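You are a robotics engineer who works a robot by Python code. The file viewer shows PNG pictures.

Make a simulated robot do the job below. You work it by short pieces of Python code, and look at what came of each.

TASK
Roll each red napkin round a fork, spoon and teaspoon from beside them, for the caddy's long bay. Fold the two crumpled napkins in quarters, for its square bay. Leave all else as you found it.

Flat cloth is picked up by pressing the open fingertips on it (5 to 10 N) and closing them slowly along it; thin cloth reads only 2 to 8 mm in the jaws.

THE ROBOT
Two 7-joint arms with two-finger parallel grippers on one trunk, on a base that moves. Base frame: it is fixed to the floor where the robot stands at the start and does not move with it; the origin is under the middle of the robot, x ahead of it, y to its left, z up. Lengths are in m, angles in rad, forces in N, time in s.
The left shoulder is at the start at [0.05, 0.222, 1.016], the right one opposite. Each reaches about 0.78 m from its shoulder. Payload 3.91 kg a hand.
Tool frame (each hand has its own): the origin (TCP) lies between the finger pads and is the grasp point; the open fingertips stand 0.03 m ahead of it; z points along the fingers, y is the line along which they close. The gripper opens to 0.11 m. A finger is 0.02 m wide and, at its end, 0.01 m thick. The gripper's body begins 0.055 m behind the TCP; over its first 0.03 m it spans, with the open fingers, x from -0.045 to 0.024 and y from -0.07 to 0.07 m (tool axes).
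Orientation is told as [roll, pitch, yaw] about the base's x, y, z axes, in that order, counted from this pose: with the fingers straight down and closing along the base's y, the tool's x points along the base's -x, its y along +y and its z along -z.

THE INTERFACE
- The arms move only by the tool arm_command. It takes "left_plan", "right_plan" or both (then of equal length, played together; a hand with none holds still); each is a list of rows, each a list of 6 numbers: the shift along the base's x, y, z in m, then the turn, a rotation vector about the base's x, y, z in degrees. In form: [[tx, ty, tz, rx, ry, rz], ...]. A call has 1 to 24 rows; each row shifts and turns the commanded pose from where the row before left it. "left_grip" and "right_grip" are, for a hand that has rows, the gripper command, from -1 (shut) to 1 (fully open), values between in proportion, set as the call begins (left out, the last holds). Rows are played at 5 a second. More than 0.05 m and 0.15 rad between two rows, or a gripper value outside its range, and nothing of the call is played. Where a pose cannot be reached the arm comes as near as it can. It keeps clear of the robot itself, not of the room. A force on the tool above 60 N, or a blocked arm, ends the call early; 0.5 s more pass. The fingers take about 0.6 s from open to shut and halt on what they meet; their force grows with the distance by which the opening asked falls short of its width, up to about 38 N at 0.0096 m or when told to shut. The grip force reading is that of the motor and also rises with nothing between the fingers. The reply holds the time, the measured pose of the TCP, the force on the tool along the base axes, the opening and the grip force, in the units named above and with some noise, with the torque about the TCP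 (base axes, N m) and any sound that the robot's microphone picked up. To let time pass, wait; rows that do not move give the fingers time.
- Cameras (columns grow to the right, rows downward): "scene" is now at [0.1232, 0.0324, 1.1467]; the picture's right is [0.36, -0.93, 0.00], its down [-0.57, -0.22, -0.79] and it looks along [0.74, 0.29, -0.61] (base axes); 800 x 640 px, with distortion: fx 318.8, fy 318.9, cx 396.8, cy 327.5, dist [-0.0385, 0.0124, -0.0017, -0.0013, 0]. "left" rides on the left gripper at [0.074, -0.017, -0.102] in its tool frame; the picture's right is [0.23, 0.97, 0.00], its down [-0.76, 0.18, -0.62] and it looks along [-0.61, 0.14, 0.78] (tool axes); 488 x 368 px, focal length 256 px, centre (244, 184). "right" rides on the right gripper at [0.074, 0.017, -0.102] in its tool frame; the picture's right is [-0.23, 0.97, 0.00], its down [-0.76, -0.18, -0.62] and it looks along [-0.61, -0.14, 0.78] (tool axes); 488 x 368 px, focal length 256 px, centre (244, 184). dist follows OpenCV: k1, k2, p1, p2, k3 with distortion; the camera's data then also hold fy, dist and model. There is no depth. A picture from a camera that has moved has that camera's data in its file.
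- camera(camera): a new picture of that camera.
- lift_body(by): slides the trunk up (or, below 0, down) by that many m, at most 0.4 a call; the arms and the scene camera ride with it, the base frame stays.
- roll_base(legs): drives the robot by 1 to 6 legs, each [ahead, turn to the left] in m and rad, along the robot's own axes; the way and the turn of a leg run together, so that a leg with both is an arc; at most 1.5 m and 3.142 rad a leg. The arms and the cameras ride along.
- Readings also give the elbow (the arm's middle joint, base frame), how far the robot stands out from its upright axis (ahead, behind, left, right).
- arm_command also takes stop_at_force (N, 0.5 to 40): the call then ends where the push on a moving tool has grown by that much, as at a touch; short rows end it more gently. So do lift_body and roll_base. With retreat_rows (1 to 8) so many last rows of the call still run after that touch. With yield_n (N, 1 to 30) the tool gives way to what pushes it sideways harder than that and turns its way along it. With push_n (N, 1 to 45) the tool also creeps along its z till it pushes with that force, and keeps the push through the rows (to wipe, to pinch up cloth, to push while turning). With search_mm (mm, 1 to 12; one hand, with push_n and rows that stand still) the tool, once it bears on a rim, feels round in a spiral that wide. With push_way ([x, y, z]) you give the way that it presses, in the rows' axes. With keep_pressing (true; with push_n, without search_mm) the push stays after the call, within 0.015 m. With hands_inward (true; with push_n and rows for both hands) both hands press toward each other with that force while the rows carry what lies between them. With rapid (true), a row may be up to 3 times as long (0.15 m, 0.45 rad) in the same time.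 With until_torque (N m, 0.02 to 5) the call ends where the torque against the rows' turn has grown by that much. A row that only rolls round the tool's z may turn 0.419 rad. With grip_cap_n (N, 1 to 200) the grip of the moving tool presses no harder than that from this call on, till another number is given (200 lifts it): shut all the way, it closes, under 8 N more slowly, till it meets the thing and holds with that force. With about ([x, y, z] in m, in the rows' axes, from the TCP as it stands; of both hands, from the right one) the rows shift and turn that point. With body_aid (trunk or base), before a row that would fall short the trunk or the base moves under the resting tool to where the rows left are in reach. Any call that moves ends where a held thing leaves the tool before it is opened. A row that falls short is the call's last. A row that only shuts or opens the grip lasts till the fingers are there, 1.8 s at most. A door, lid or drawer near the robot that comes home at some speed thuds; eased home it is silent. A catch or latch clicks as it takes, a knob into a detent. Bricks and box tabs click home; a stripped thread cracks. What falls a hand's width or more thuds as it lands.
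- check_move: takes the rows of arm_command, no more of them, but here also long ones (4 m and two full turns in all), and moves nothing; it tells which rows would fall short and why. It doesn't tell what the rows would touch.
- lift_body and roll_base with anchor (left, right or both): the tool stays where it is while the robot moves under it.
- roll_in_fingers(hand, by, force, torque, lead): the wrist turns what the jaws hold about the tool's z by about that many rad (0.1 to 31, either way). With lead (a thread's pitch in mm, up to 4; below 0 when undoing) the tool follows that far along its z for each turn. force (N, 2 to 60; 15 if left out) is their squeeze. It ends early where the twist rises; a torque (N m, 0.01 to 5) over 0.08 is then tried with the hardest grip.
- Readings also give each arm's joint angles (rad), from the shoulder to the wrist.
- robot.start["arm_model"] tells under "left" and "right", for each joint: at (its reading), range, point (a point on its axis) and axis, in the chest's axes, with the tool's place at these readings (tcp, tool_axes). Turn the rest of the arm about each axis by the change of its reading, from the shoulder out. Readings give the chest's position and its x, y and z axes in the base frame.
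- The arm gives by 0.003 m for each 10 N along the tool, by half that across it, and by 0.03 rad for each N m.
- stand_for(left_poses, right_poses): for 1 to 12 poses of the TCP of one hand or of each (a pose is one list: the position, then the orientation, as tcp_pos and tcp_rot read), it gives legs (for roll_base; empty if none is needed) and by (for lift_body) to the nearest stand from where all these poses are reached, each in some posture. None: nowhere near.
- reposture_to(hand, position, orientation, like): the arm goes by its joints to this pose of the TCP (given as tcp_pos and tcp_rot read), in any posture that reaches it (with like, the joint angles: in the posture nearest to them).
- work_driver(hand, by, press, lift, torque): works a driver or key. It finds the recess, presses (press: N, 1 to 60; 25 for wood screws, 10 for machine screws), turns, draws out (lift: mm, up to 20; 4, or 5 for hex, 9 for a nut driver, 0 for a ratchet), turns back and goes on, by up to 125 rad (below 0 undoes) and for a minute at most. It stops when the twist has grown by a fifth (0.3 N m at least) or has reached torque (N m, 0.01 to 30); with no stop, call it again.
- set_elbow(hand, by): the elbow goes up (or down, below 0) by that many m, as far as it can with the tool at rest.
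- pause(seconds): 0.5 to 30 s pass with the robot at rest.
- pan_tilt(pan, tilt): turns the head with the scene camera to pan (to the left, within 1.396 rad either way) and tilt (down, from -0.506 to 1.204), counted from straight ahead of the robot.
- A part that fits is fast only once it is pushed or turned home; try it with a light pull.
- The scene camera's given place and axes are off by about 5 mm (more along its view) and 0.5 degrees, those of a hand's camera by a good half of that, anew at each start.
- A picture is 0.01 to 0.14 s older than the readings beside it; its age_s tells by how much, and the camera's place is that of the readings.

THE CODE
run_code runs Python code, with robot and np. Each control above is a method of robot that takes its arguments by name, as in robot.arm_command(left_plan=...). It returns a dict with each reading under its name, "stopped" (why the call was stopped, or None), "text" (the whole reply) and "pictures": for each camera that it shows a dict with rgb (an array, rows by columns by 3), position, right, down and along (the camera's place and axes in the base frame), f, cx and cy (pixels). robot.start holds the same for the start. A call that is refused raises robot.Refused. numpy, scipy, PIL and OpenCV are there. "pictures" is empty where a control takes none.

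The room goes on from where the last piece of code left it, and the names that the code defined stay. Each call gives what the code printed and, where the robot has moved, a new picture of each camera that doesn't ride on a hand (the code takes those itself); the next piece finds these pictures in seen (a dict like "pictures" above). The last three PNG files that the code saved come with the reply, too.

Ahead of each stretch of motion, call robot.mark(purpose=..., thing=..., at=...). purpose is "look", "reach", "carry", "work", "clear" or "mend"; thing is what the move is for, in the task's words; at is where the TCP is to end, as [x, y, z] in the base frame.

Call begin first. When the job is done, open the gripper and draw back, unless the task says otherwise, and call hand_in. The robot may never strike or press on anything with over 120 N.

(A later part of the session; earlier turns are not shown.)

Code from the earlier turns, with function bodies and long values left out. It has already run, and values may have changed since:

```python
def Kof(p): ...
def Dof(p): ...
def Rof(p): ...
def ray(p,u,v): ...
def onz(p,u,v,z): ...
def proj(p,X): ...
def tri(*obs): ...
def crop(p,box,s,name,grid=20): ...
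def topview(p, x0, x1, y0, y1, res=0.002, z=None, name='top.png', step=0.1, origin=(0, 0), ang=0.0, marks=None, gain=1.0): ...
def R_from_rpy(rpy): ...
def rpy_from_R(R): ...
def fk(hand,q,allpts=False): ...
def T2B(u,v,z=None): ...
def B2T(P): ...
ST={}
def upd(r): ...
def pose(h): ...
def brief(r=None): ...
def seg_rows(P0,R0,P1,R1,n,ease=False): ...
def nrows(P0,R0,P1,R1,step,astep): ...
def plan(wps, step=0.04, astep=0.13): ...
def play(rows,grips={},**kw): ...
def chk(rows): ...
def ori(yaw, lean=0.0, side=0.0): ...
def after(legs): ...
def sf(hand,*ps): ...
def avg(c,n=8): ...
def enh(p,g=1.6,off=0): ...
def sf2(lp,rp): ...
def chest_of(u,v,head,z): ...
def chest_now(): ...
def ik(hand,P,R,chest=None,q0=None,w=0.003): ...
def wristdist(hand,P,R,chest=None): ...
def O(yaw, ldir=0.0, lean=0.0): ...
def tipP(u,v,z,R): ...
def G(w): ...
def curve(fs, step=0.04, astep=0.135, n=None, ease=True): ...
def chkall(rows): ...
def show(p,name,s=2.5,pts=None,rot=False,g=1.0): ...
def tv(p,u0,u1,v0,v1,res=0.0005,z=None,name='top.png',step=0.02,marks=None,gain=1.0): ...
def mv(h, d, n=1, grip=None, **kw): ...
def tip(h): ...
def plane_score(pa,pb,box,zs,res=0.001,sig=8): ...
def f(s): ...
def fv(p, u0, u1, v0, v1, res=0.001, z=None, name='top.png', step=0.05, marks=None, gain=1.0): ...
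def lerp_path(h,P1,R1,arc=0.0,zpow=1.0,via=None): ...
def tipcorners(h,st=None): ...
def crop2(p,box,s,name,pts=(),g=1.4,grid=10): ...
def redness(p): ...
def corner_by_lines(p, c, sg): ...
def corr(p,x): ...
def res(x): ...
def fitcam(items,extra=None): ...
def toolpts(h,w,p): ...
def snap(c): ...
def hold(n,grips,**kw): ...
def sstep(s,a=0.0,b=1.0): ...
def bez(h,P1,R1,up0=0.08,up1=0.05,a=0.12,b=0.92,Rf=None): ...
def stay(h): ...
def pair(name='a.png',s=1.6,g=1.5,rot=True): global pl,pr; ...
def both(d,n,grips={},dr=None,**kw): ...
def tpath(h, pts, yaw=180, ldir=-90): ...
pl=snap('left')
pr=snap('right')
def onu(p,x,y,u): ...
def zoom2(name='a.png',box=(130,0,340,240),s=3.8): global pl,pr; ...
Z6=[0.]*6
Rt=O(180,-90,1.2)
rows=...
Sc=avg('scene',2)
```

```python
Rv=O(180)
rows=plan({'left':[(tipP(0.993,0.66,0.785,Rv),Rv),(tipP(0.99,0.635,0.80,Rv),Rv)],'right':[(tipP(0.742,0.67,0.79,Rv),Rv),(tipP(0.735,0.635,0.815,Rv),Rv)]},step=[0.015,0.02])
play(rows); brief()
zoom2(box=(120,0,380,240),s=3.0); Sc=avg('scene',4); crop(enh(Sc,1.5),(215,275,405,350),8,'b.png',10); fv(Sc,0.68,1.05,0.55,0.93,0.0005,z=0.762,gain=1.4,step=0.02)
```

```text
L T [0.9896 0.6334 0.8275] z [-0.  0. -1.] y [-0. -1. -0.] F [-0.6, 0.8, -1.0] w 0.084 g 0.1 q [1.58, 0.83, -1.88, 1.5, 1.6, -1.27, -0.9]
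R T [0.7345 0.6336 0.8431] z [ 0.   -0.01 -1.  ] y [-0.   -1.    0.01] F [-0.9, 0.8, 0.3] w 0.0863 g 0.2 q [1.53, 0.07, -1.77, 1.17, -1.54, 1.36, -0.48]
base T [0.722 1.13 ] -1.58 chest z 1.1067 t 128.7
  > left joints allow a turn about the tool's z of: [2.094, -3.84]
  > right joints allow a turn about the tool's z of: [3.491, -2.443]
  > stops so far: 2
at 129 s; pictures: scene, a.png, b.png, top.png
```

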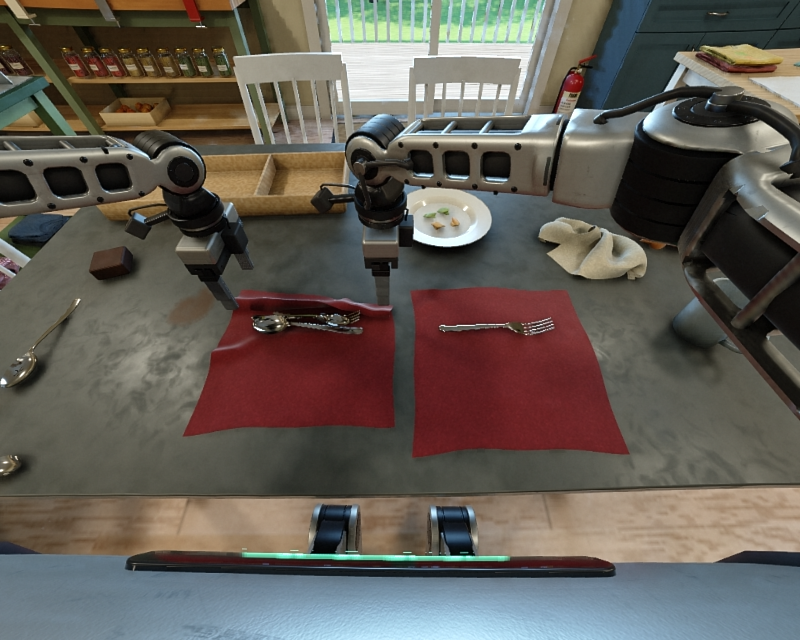

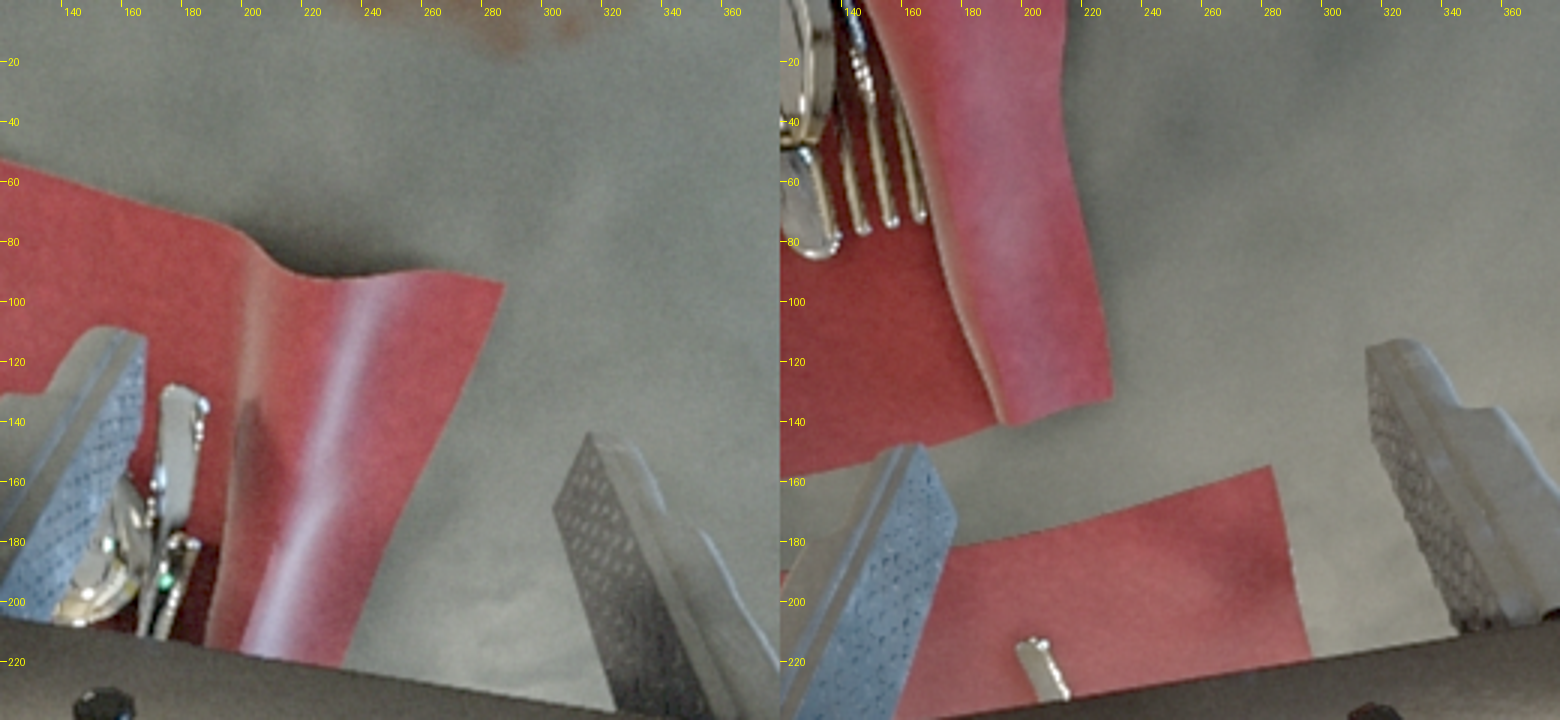

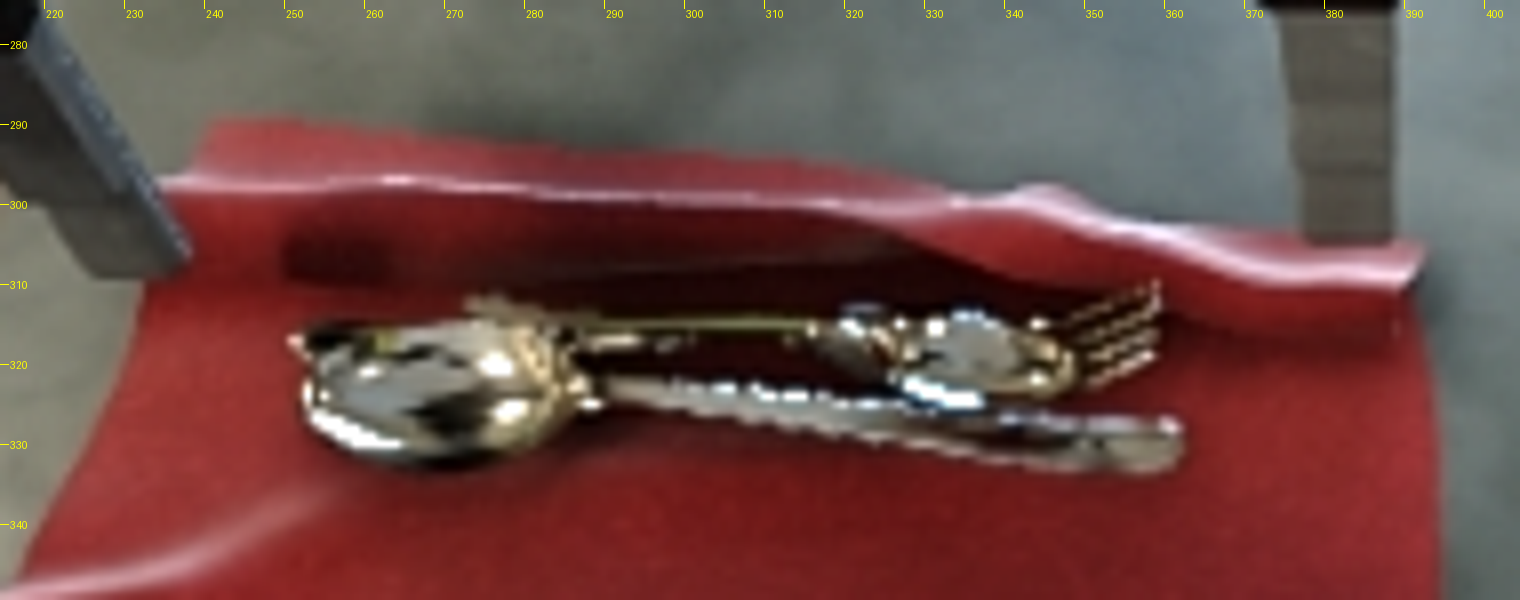

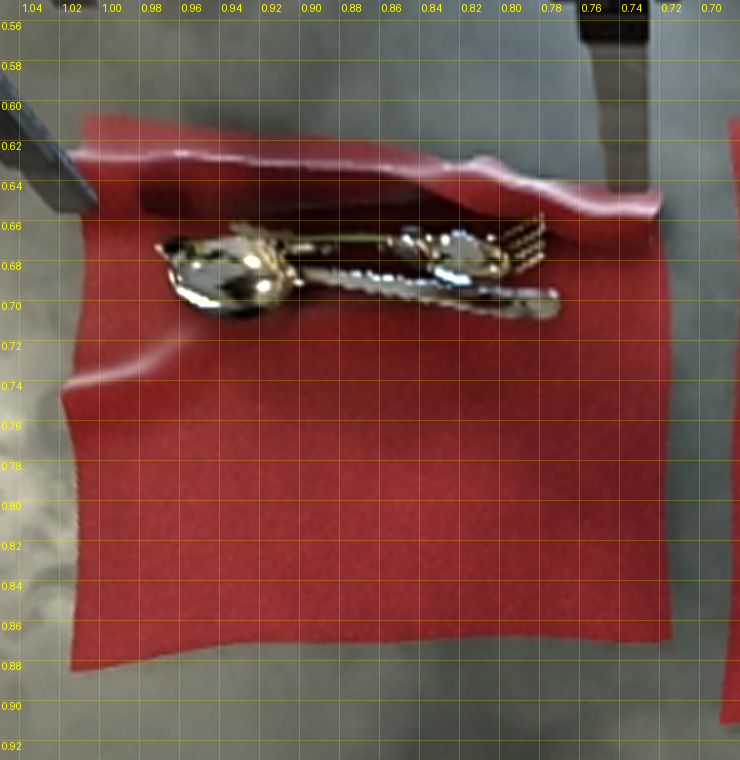

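```python
Rt=O(180,-90,-3); W=0.04
vc=0.659+W/2
rows=plan({'right':[(tipP(0.742,vc,0.785,Rt),Rt),(tipP(0.742,vc,0.767,Rt),Rt)]},step=[0.025,0.008])
play(rows,{'right':G(W)})
play({'right':[Z6]*3},push_n=6); print(tip('right'),ST['right_ft_force'])
mv('right',[0,-0.045,0],6,push_n=6); brief()
zoom2(box=(120,0,380,240),s=3.0); Sc=avg('scene',2); fv(Sc,0.68,1.05,0.55,0.93,0.0005,z=0.762,gain=1.4,step=0.02)
```

```text
[0.74245293 0.67934568 0.76353907] [0.2, -1.2, 3.6]
L T [0.9898 0.634  0.8272] z [-0.  0. -1.] y [-0. -1. -0.] F [-0.6, 0.7, -1.0] w 0.084 g 0.1 q [1.58, 0.83, -1.88, 1.5, 1.6, -1.27, -0.9]
R T [0.743  0.6334 0.7932] z [-0.    0.05 -1.  ] y [ 0.01 -1.   -0.05] F [-3.5, 5.2, 5.8] w 0.041 g 0.2 q [1.42, -0.02, -1.79, 0.98, -1.53, 1.34, -0.58]
base T [0.722 1.13 ] -1.58 chest z 1.1067 t 133.1
  > right joints allow a turn about the tool's z of: [3.491, -2.269]
  > stops so far: 2
at 133 s; pictures: scene, a.png, top.png
```

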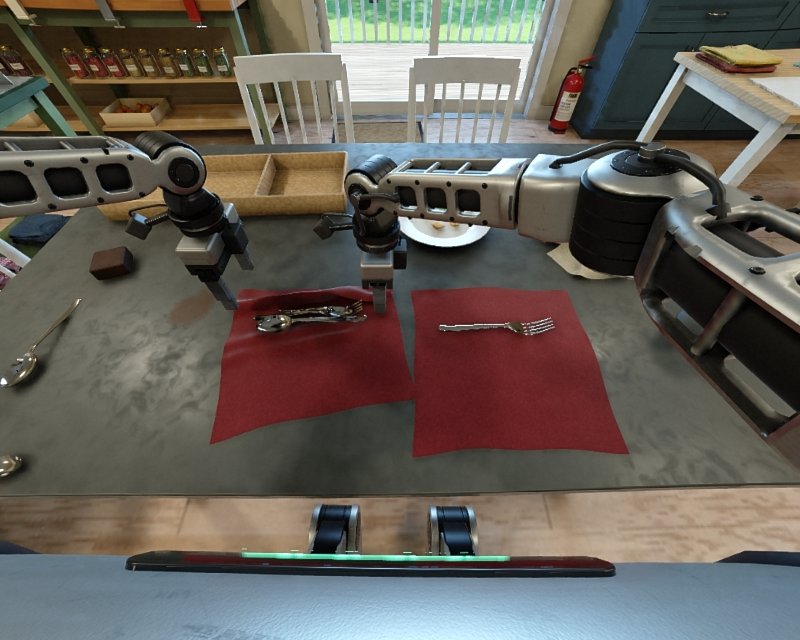

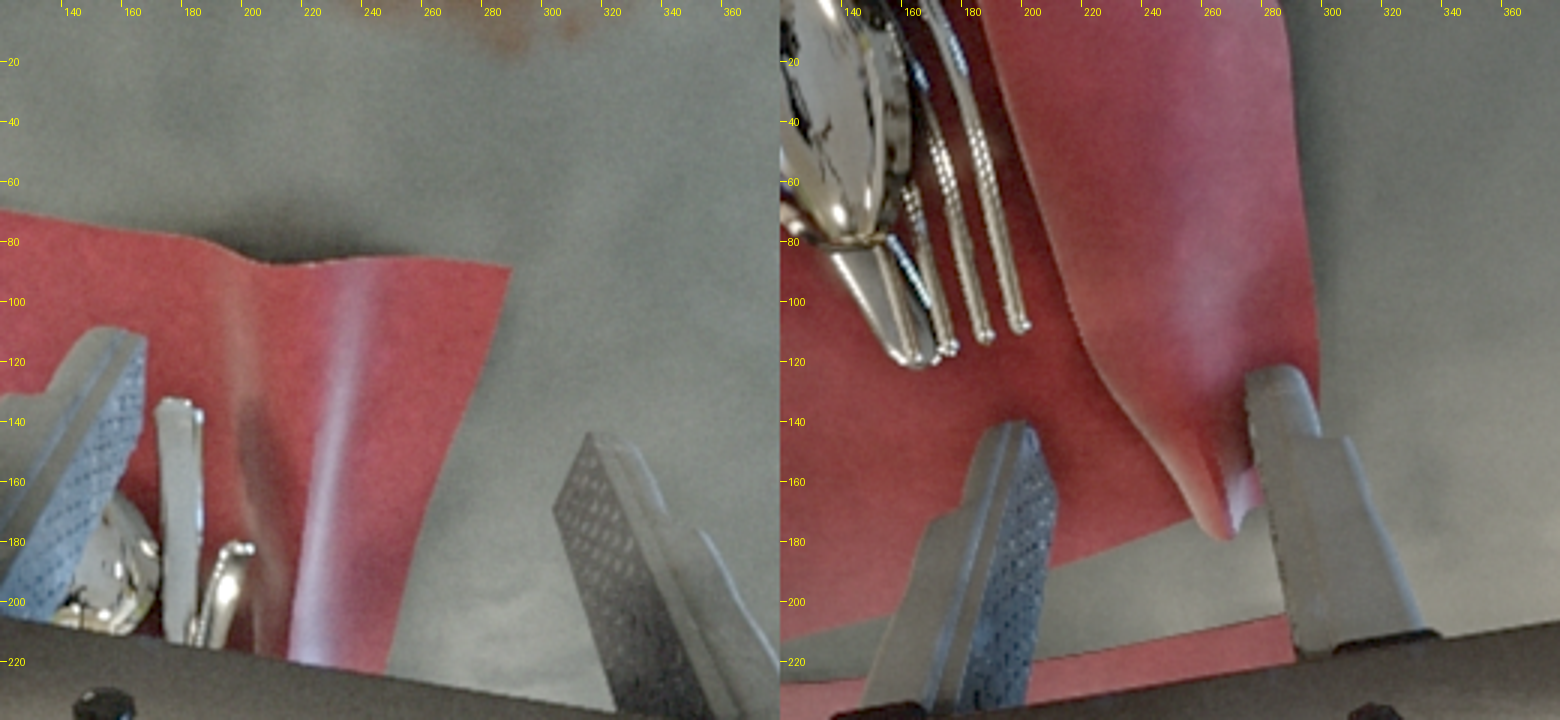

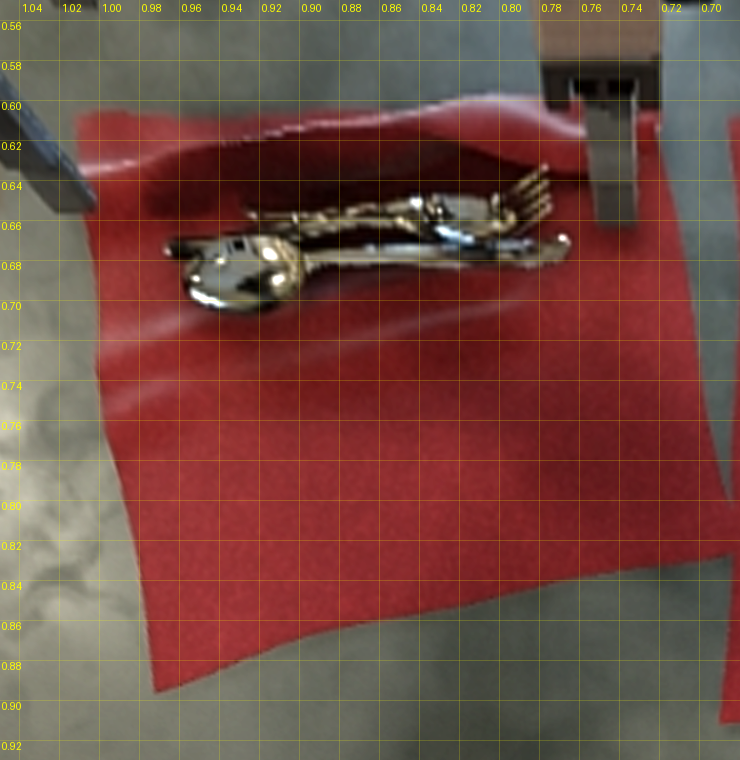

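```python
Rv=O(180); W=0.058
print(B2T(onz(pl,290,89,0.761)),B2T(onz(pl,278,130,0.761)),B2T(onz(pl,187,135,0.764)))
rows=plan({'left':[(tipP(0.990,0.630,0.778,Rv),Rv),(tipP(0.990,0.630,0.7635,Rv),Rv)]},step=[0.012,0.008])
play(rows,{'left':G(W)})
play({'left':[Z6]*4,'right':[Z6]*4},push_n=8); print(tip('left'),tip('right'),ST['left_ft_force'],ST['right_ft_force'])
both([0,-0.008,0],8,{'left':-1,'right':-1},dr=[0,0,0],push_n=8,grip_cap_n=7); brief()
zoom2(box=(120,0,380,240),s=3.0); Sc=avg('scene',2); fv(Sc,0.66,1.05,0.55,0.93,0.0005,z=0.762,gain=1.4,step=0.02)
```

```text
[1.01545515 0.60544368 0.761     ] [0.98609433 0.60417432 0.761     ] [0.96941223 0.6667585  0.764     ]
[0.99072627 0.6301867  0.76020037] [0.74310905 0.6350984  0.76313037] [0.2, 2.0, 7.8] [-3.1, 2.5, 9.6]
L T [0.9901 0.6221 0.7903] z [-0.  0. -1.] y [ 0. -1. -0.] F [-1.2, 2.6, 5.6] w 0.0257 g 1.1 q [1.49, 0.77, -1.87, 1.38, 1.58, -1.21, -0.94]
R T [0.7428 0.633  0.7928] z [-0.    0.05 -1.  ] y [ 0.   -1.   -0.05] F [-1.2, -0.1, 7.1] w 0.0109 g 5.4 q [1.42, -0.02, -1.79, 0.97, -1.53, 1.34, -0.59]
base T [0.722 1.13 ] -1.58 chest z 1.1067 t 137.7
  > left joints allow a turn about the tool's z of: [1.92, -3.84]
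  > right joints allow a turn about the tool's z of: [3.491, -2.269]
  > stops so far: 2
at 138 s; pictures: scene, a.png, top.png
```

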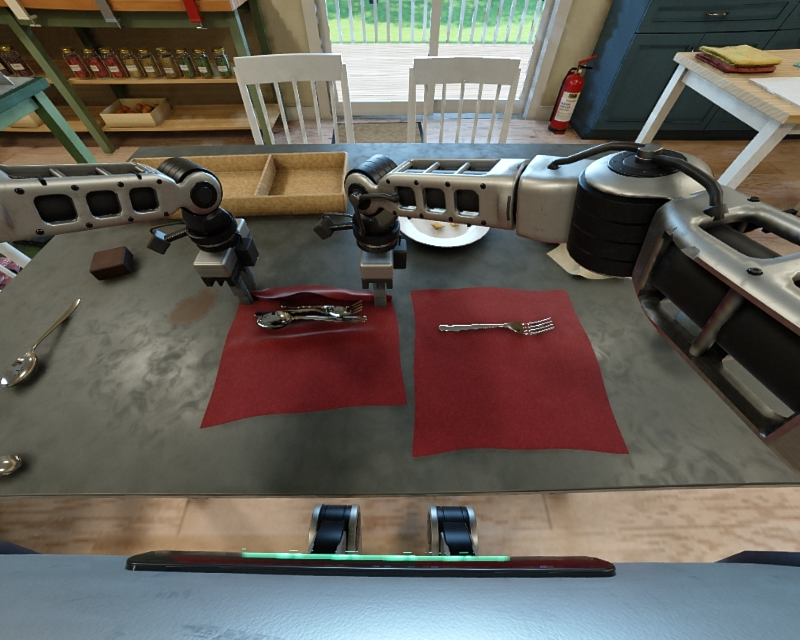

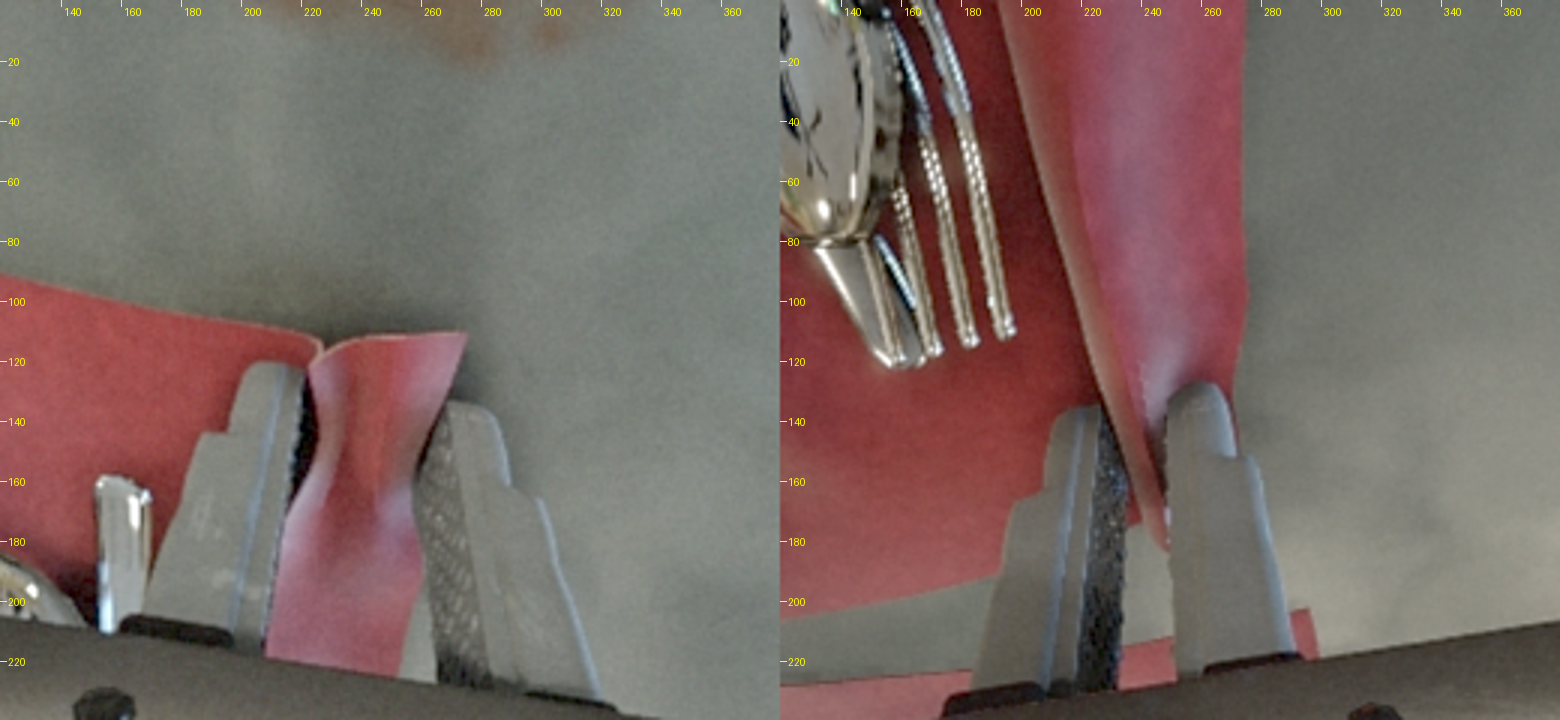

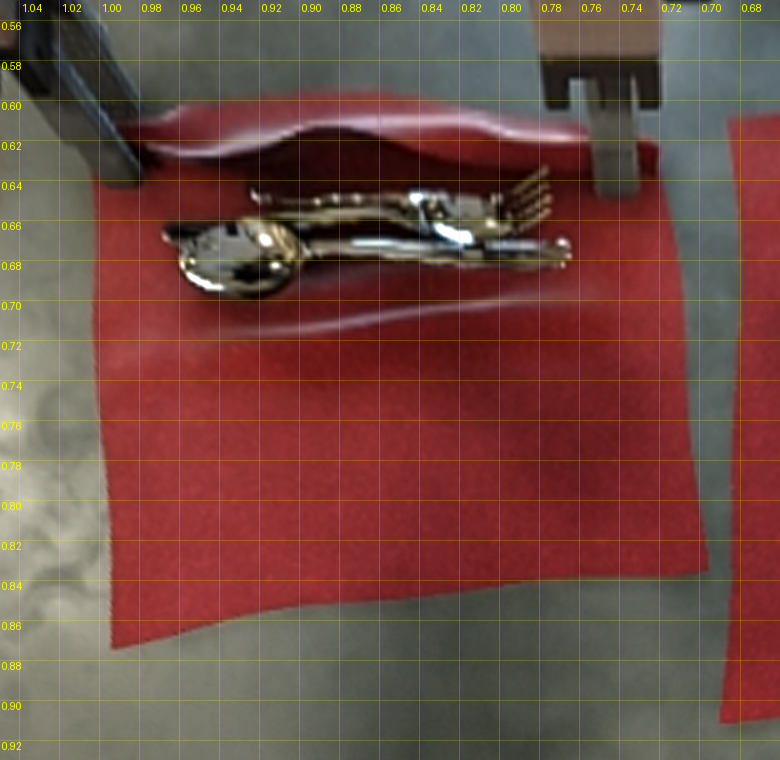

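```python
hold(5,{'left':-1,'right':-1},push_n=8,grip_cap_n=7); print(ST['left_width'],ST['right_width'])
hold(2,{'left':-1,'right':-1},grip_cap_n=20); brief()
zoom2(box=(120,0,380,240),s=3.0); Sc=avg('scene',2); fv(Sc,0.66,1.05,0.55,0.93,0.0005,z=0.762,gain=1.4,step=0.02)
```

```text
0.0029 0.0108
L T [0.9899 0.6216 0.7903] z [-0. -0. -1.] y [ 0. -1.  0.] F [-0.5, 2.4, 7.5] w 0.0027 g 19.8 q [1.49, 0.77, -1.87, 1.38, 1.58, -1.2, -0.94]
R T [0.7421 0.6325 0.7925] z [-0.    0.05 -1.  ] y [ 0.   -1.   -0.05] F [-1.1, -0.4, 9.1] w 0.0023 g 19.7 q [1.42, -0.02, -1.79, 0.97, -1.53, 1.34, -0.59]
base T [0.722 1.13 ] -1.58 chest z 1.1067 t 140.5
  > left_mean force: [-0.15, 2.4, 7.61]
  > right_mean force: [-1.01, -1.36, 7.77]
  > left joints allow a turn about the tool's z of: [1.92, -3.84]
  > right joints allow a turn about the tool's z of: [3.491, -2.269]
  > stops so far: 2
at 140 s; pictures: scene, a.png, top.png
```

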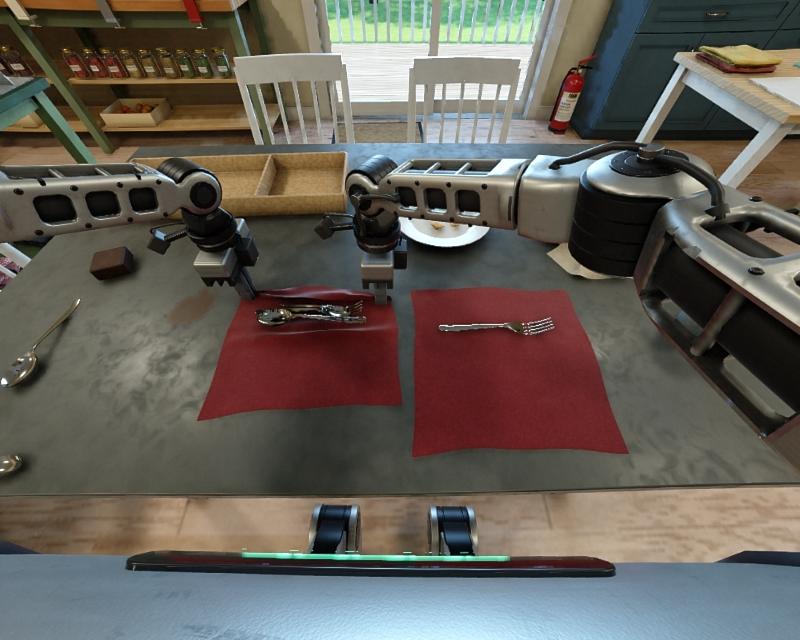

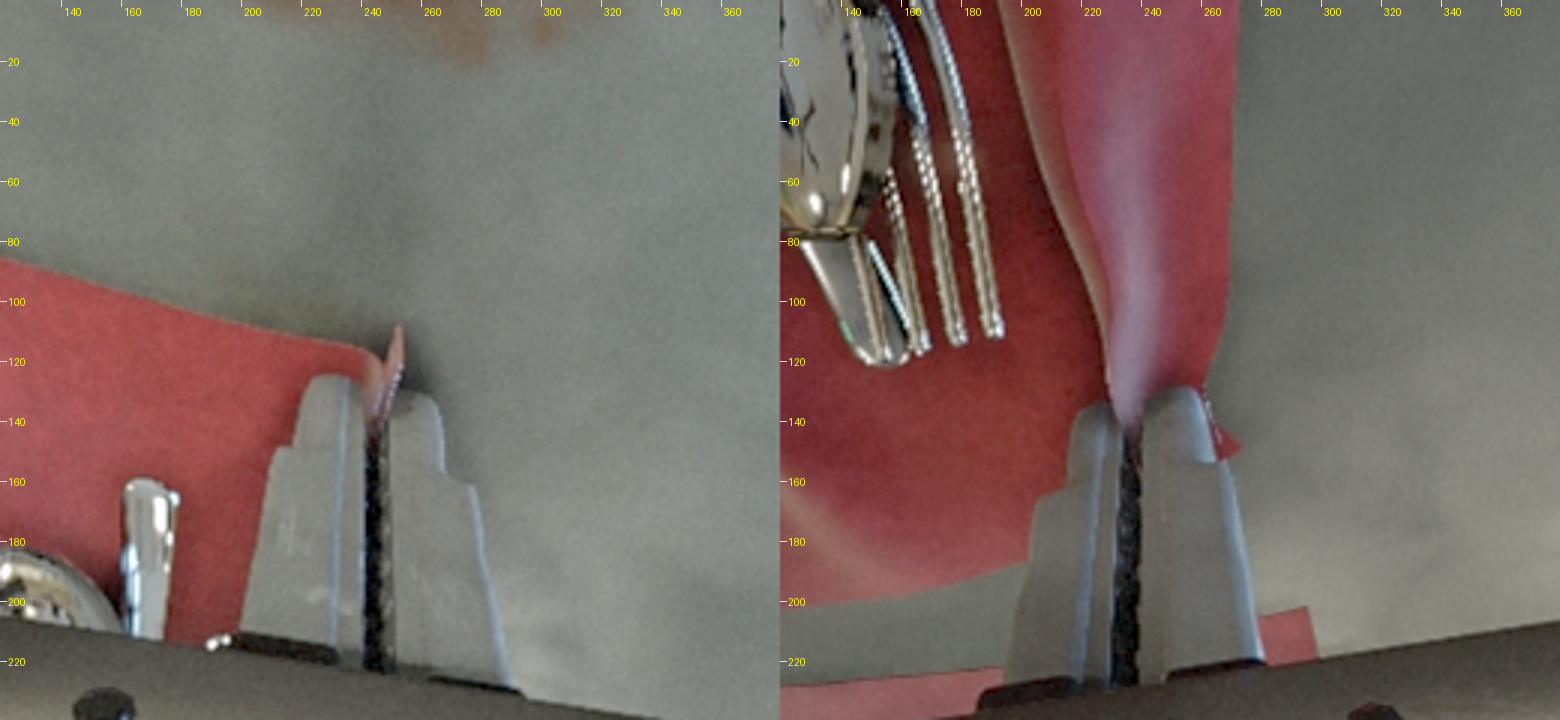

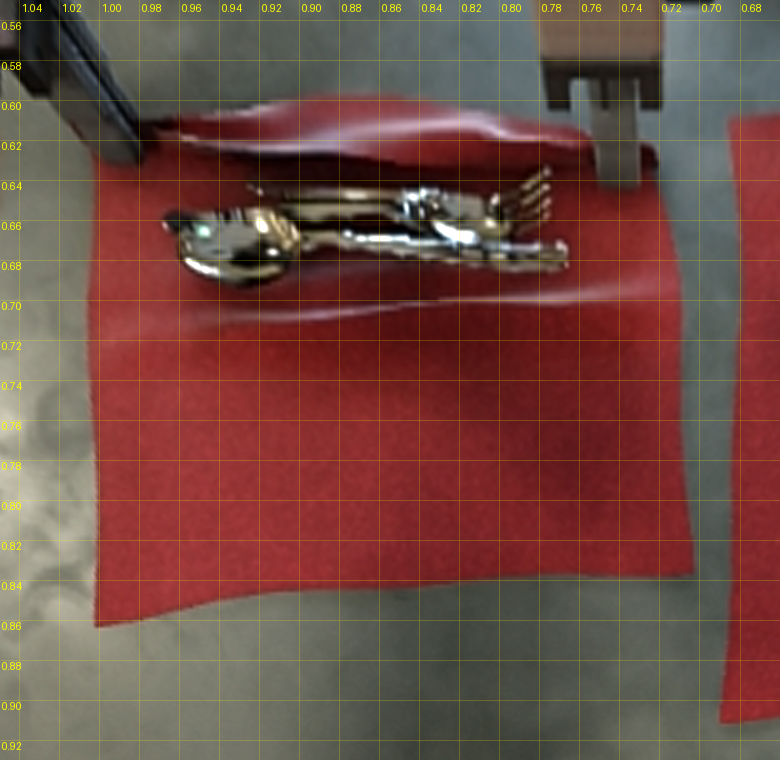

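```python
robot.mark(purpose='work',thing='red napkin',at=[float(x) for x in tipP(0.99,0.69,0.78,O(180,-90,30))])
fs={'left':tpath('left',[(0.991,0.630,0.790,6),(0.991,0.645,0.815,15)]),'right':tpath('right',[(0.741,0.633,0.786,5),(0.741,0.640,0.807,15)])}
play(curve(fs,step=0.009,astep=0.1)); brief(); print(tip('left'),tip('right'))
zoom2(box=(100,0,360,240),s=3.0); Sc=avg('scene',2); crop(enh(Sc,1.4),(170,250,430,450),5,'b.png')
```

```text
L T [0.9913 0.6533 0.8392] z [ 0.   -0.26 -0.97] y [ 0.   -0.97  0.26] F [0.4, 1.8, -1.0] w 0.0027 g 20.0 q [1.58, 1.02, -1.87, 1.84, 1.28, -1.13, -0.65]
R T [0.7417 0.6483 0.8324] z [ 0.   -0.26 -0.97] y [ 0.   -0.97  0.26] F [0.6, -1.3, -0.1] w 0.0023 g 19.1 q [1.56, 0.12, -1.86, 1.45, -1.81, 1.22, -0.17]
base T [0.722 1.13 ] -1.58 chest z 1.1067 t 142.5
  > left joints allow a turn about the tool's z of: [2.269, -3.665]
  > right joints allow a turn about the tool's z of: [3.665, -2.793]
  > stops so far: 2
[0.99139982 0.64552012 0.81023944] [0.74169927 0.64063451 0.80339293]
at 143 s; pictures: scene, a.png, b.png
```

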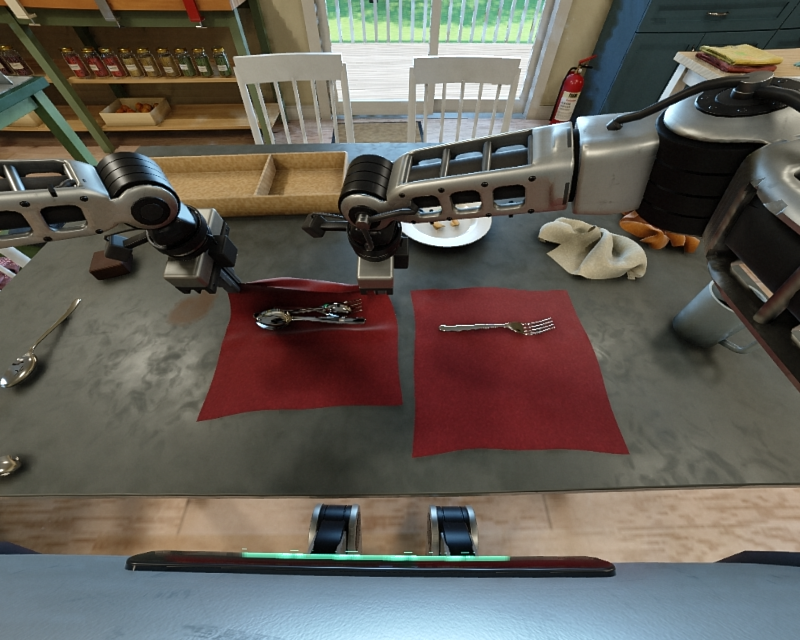

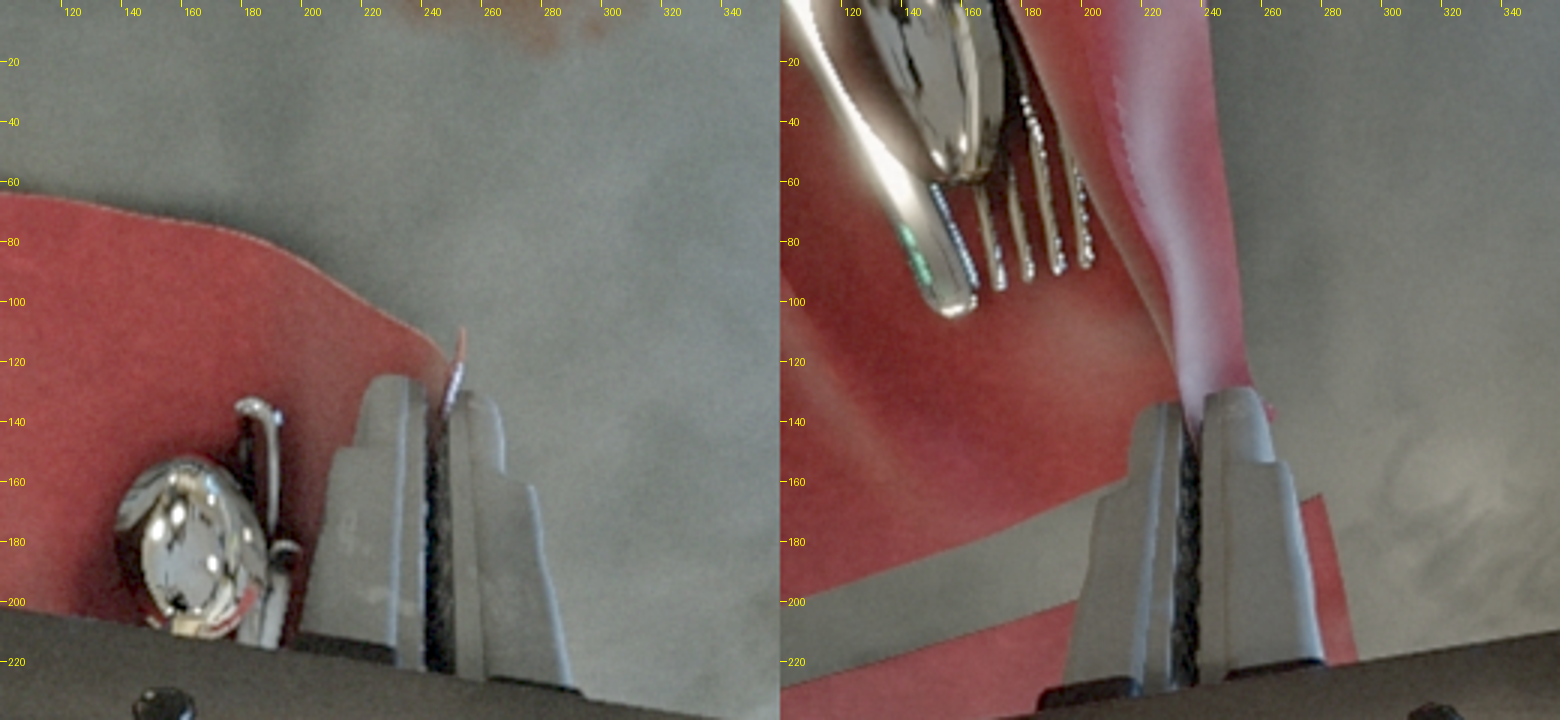

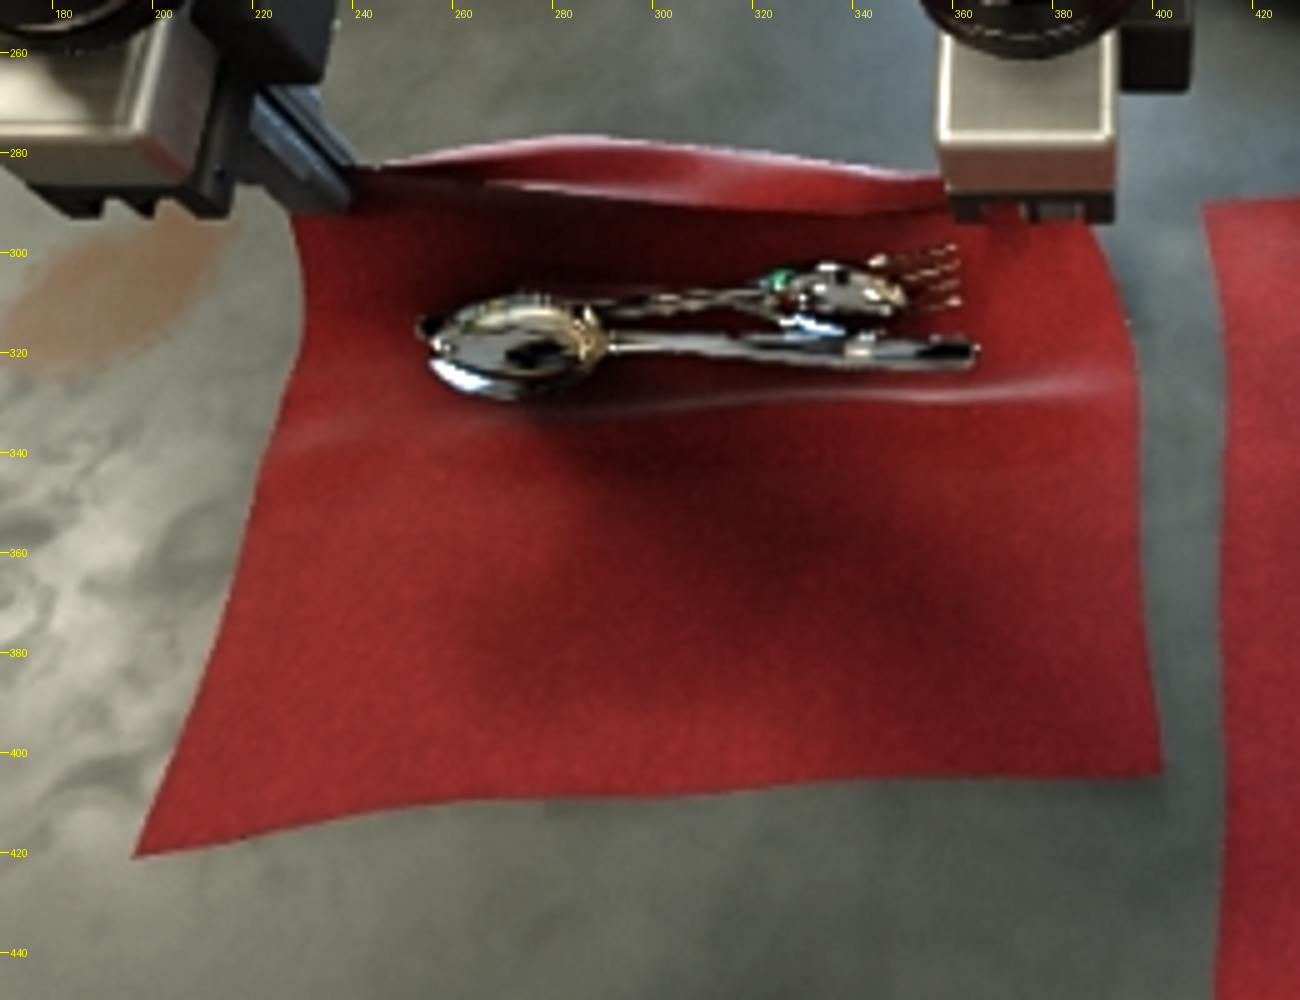

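```python
fs={'left':tpath('left',[(0.992,0.668,0.808,24),(0.992,0.688,0.795,32),(0.992,0.697,0.782,36)]),'right':tpath('right',[(0.740,0.664,0.803,24),(0.740,0.683,0.793,32),(0.740,0.691,0.782,36)])}
play(curve(fs,step=0.009,astep=0.1)); brief(); print(tip('left'),tip('right'))
zoom2(box=(100,0,360,240),s=3.0); Sc=avg('scene',2); crop(enh(Sc,1.4),(170,250,430,450),5,'b.png')
```

```text
L T [0.9917 0.7146 0.8059] z [-0.   -0.58 -0.81] y [-0.   -0.81  0.58] F [-0.7, -0.1, -0.2] w 0.0027 g 19.6 q [1.37, 1.24, -1.94, 2.22, 0.48, -0.98, -0.15]
R T [0.7395 0.7087 0.806 ] z [ 0.   -0.59 -0.81] y [-0.   -0.81  0.59] F [1.8, -1.5, 0.6] w 0.0023 g 19.6 q [1.54, 0.1, -2.05, 1.84, -2.37, 1.32, 0.44]
base T [0.722 1.13 ] -1.58 chest z 1.1067 t 145.0
  > left joints allow a turn about the tool's z of: [3.142, -3.316]
  > right joints allow a turn about the tool's z of: [3.142, -3.84]
  > stops so far: 2
[0.99167855 0.69707436 0.78153605] [0.739541   0.69118696 0.78167116]
at 145 s; pictures: scene, a.png, b.png
```

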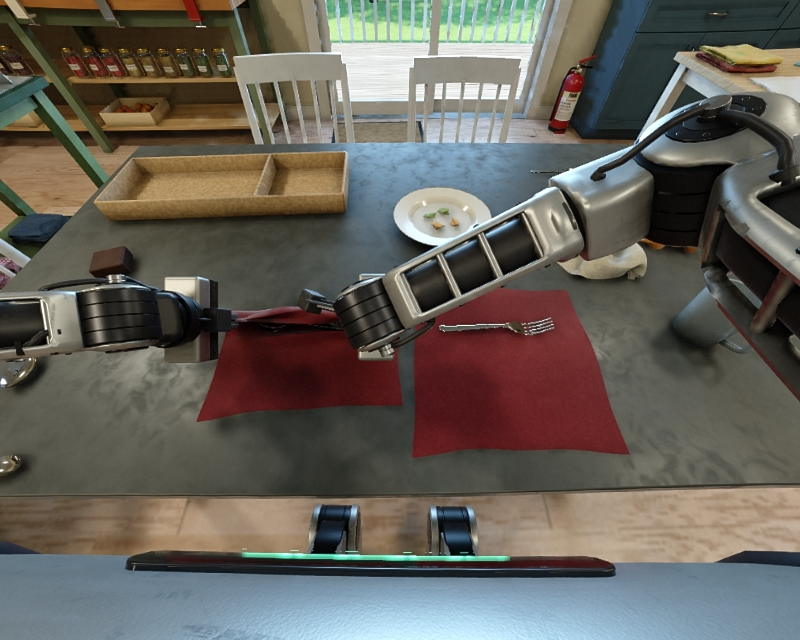

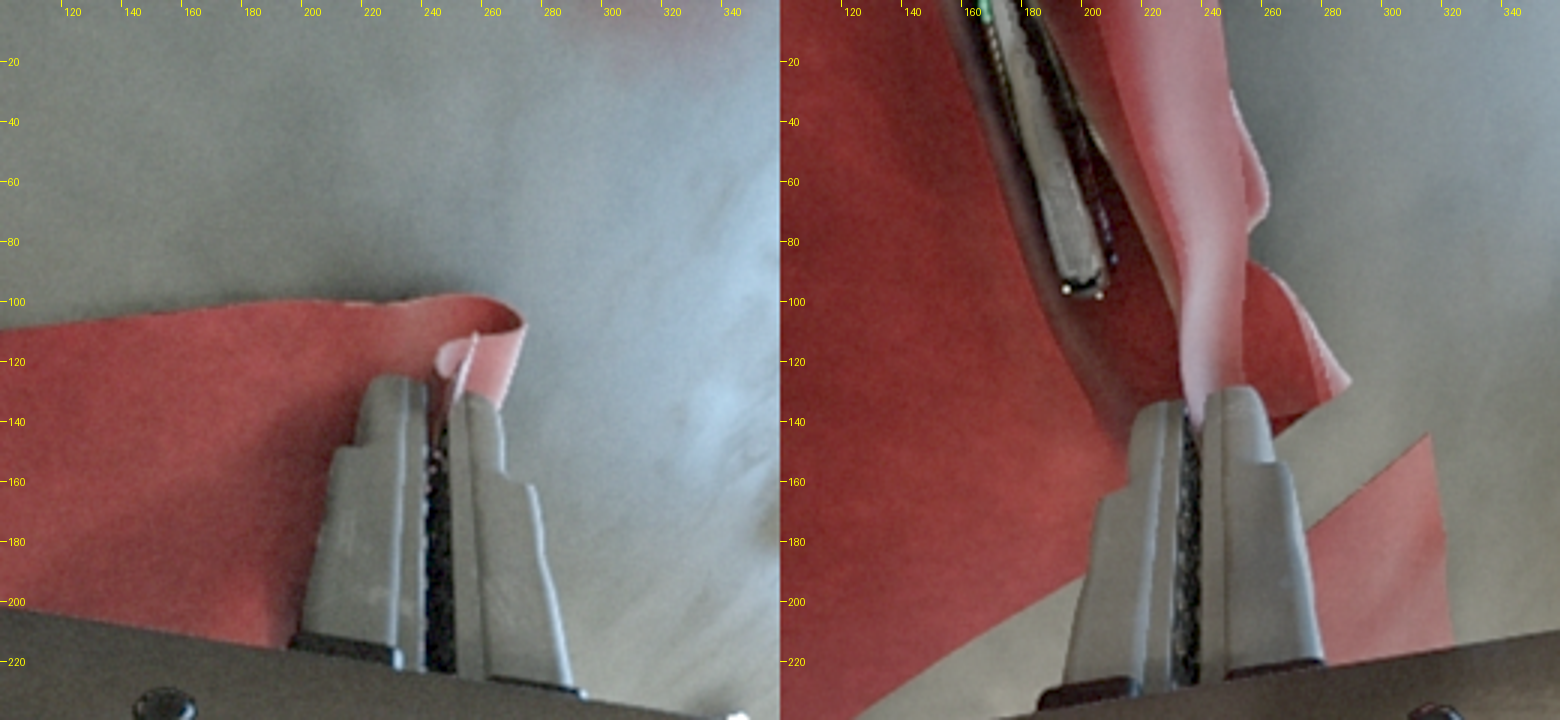

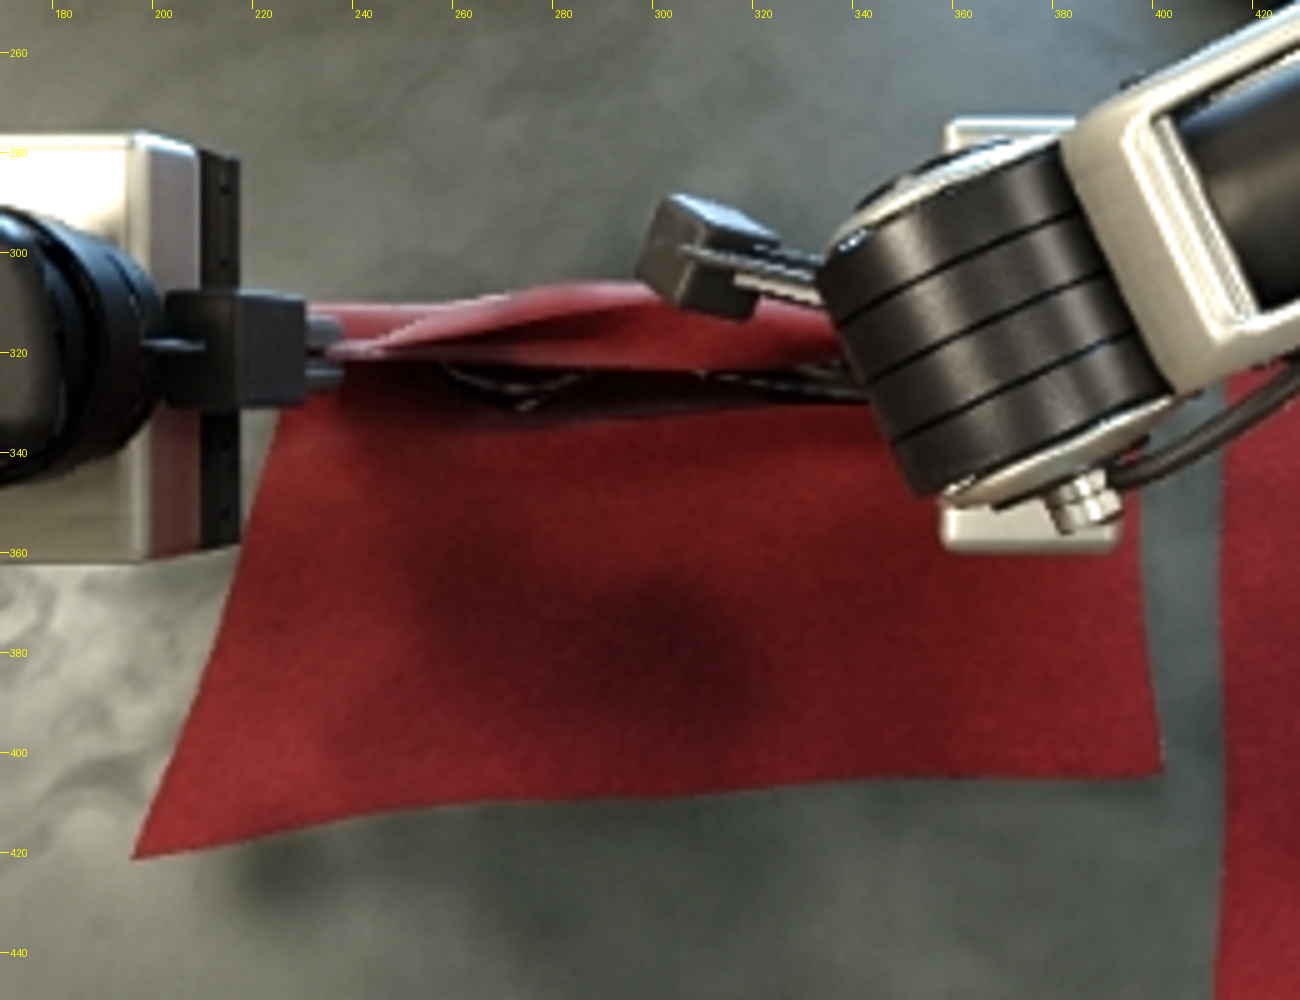

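```python
fs={'left':tpath('left',[(0.992,0.706,0.7755,38)]),'right':tpath('right',[(0.740,0.703,0.7755,38)])}
play(curve(fs,step=0.006,astep=0.1))
hold(2,{'left':G(0.018),'right':G(0.018)})
robot.mark(purpose='reach',thing='red napkin',at=[float(x) for x in tipP(0.96,0.83,0.80,O(180))])
fs={'left':tpath('left',[(0.992,0.732,0.785,38),(0.985,0.775,0.81,22),(0.965,0.82,0.82,0)]),'right':tpath('right',[(0.740,0.729,0.785,38),(0.745,0.77,0.81,22),(0.76,0.815,0.82,0)])}
rows=curve(fs,step=0.02,astep=0.12); print(chkall(rows)); play(rows); brief()
pair(); Sc=avg('scene',2); crop(enh(Sc,1.4),(170,250,430,450),5,'b.png')
```

```text
every row is in reach
L T [0.964  0.82   0.8498] z [ 0.  0. -1.] y [-0.01 -1.   -0.  ] F [0.2, -0.1, 0.8] w 0.0177 g 0.0 q [1.6, 1.2, -1.88, 2.33, 1.38, -1.36, -0.42]
R T [0.7607 0.815  0.8499] z [ 0. -0. -1.] y [ 0. -1.  0.] F [-0.6, -0.9, 1.4] w 0.0183 g 0.0 q [1.52, 0.13, -1.75, 1.87, -1.68, 1.4, 0.17]
base T [0.722 1.13 ] -1.58 chest z 1.1076 t 149.1
  > left joints allow a turn about the tool's z of: [2.618, -3.316]
  > right joints allow a turn about the tool's z of: [2.793, -3.142]
  > stops so far: 2
at 149 s; pictures: scene, a.png, b.png
```

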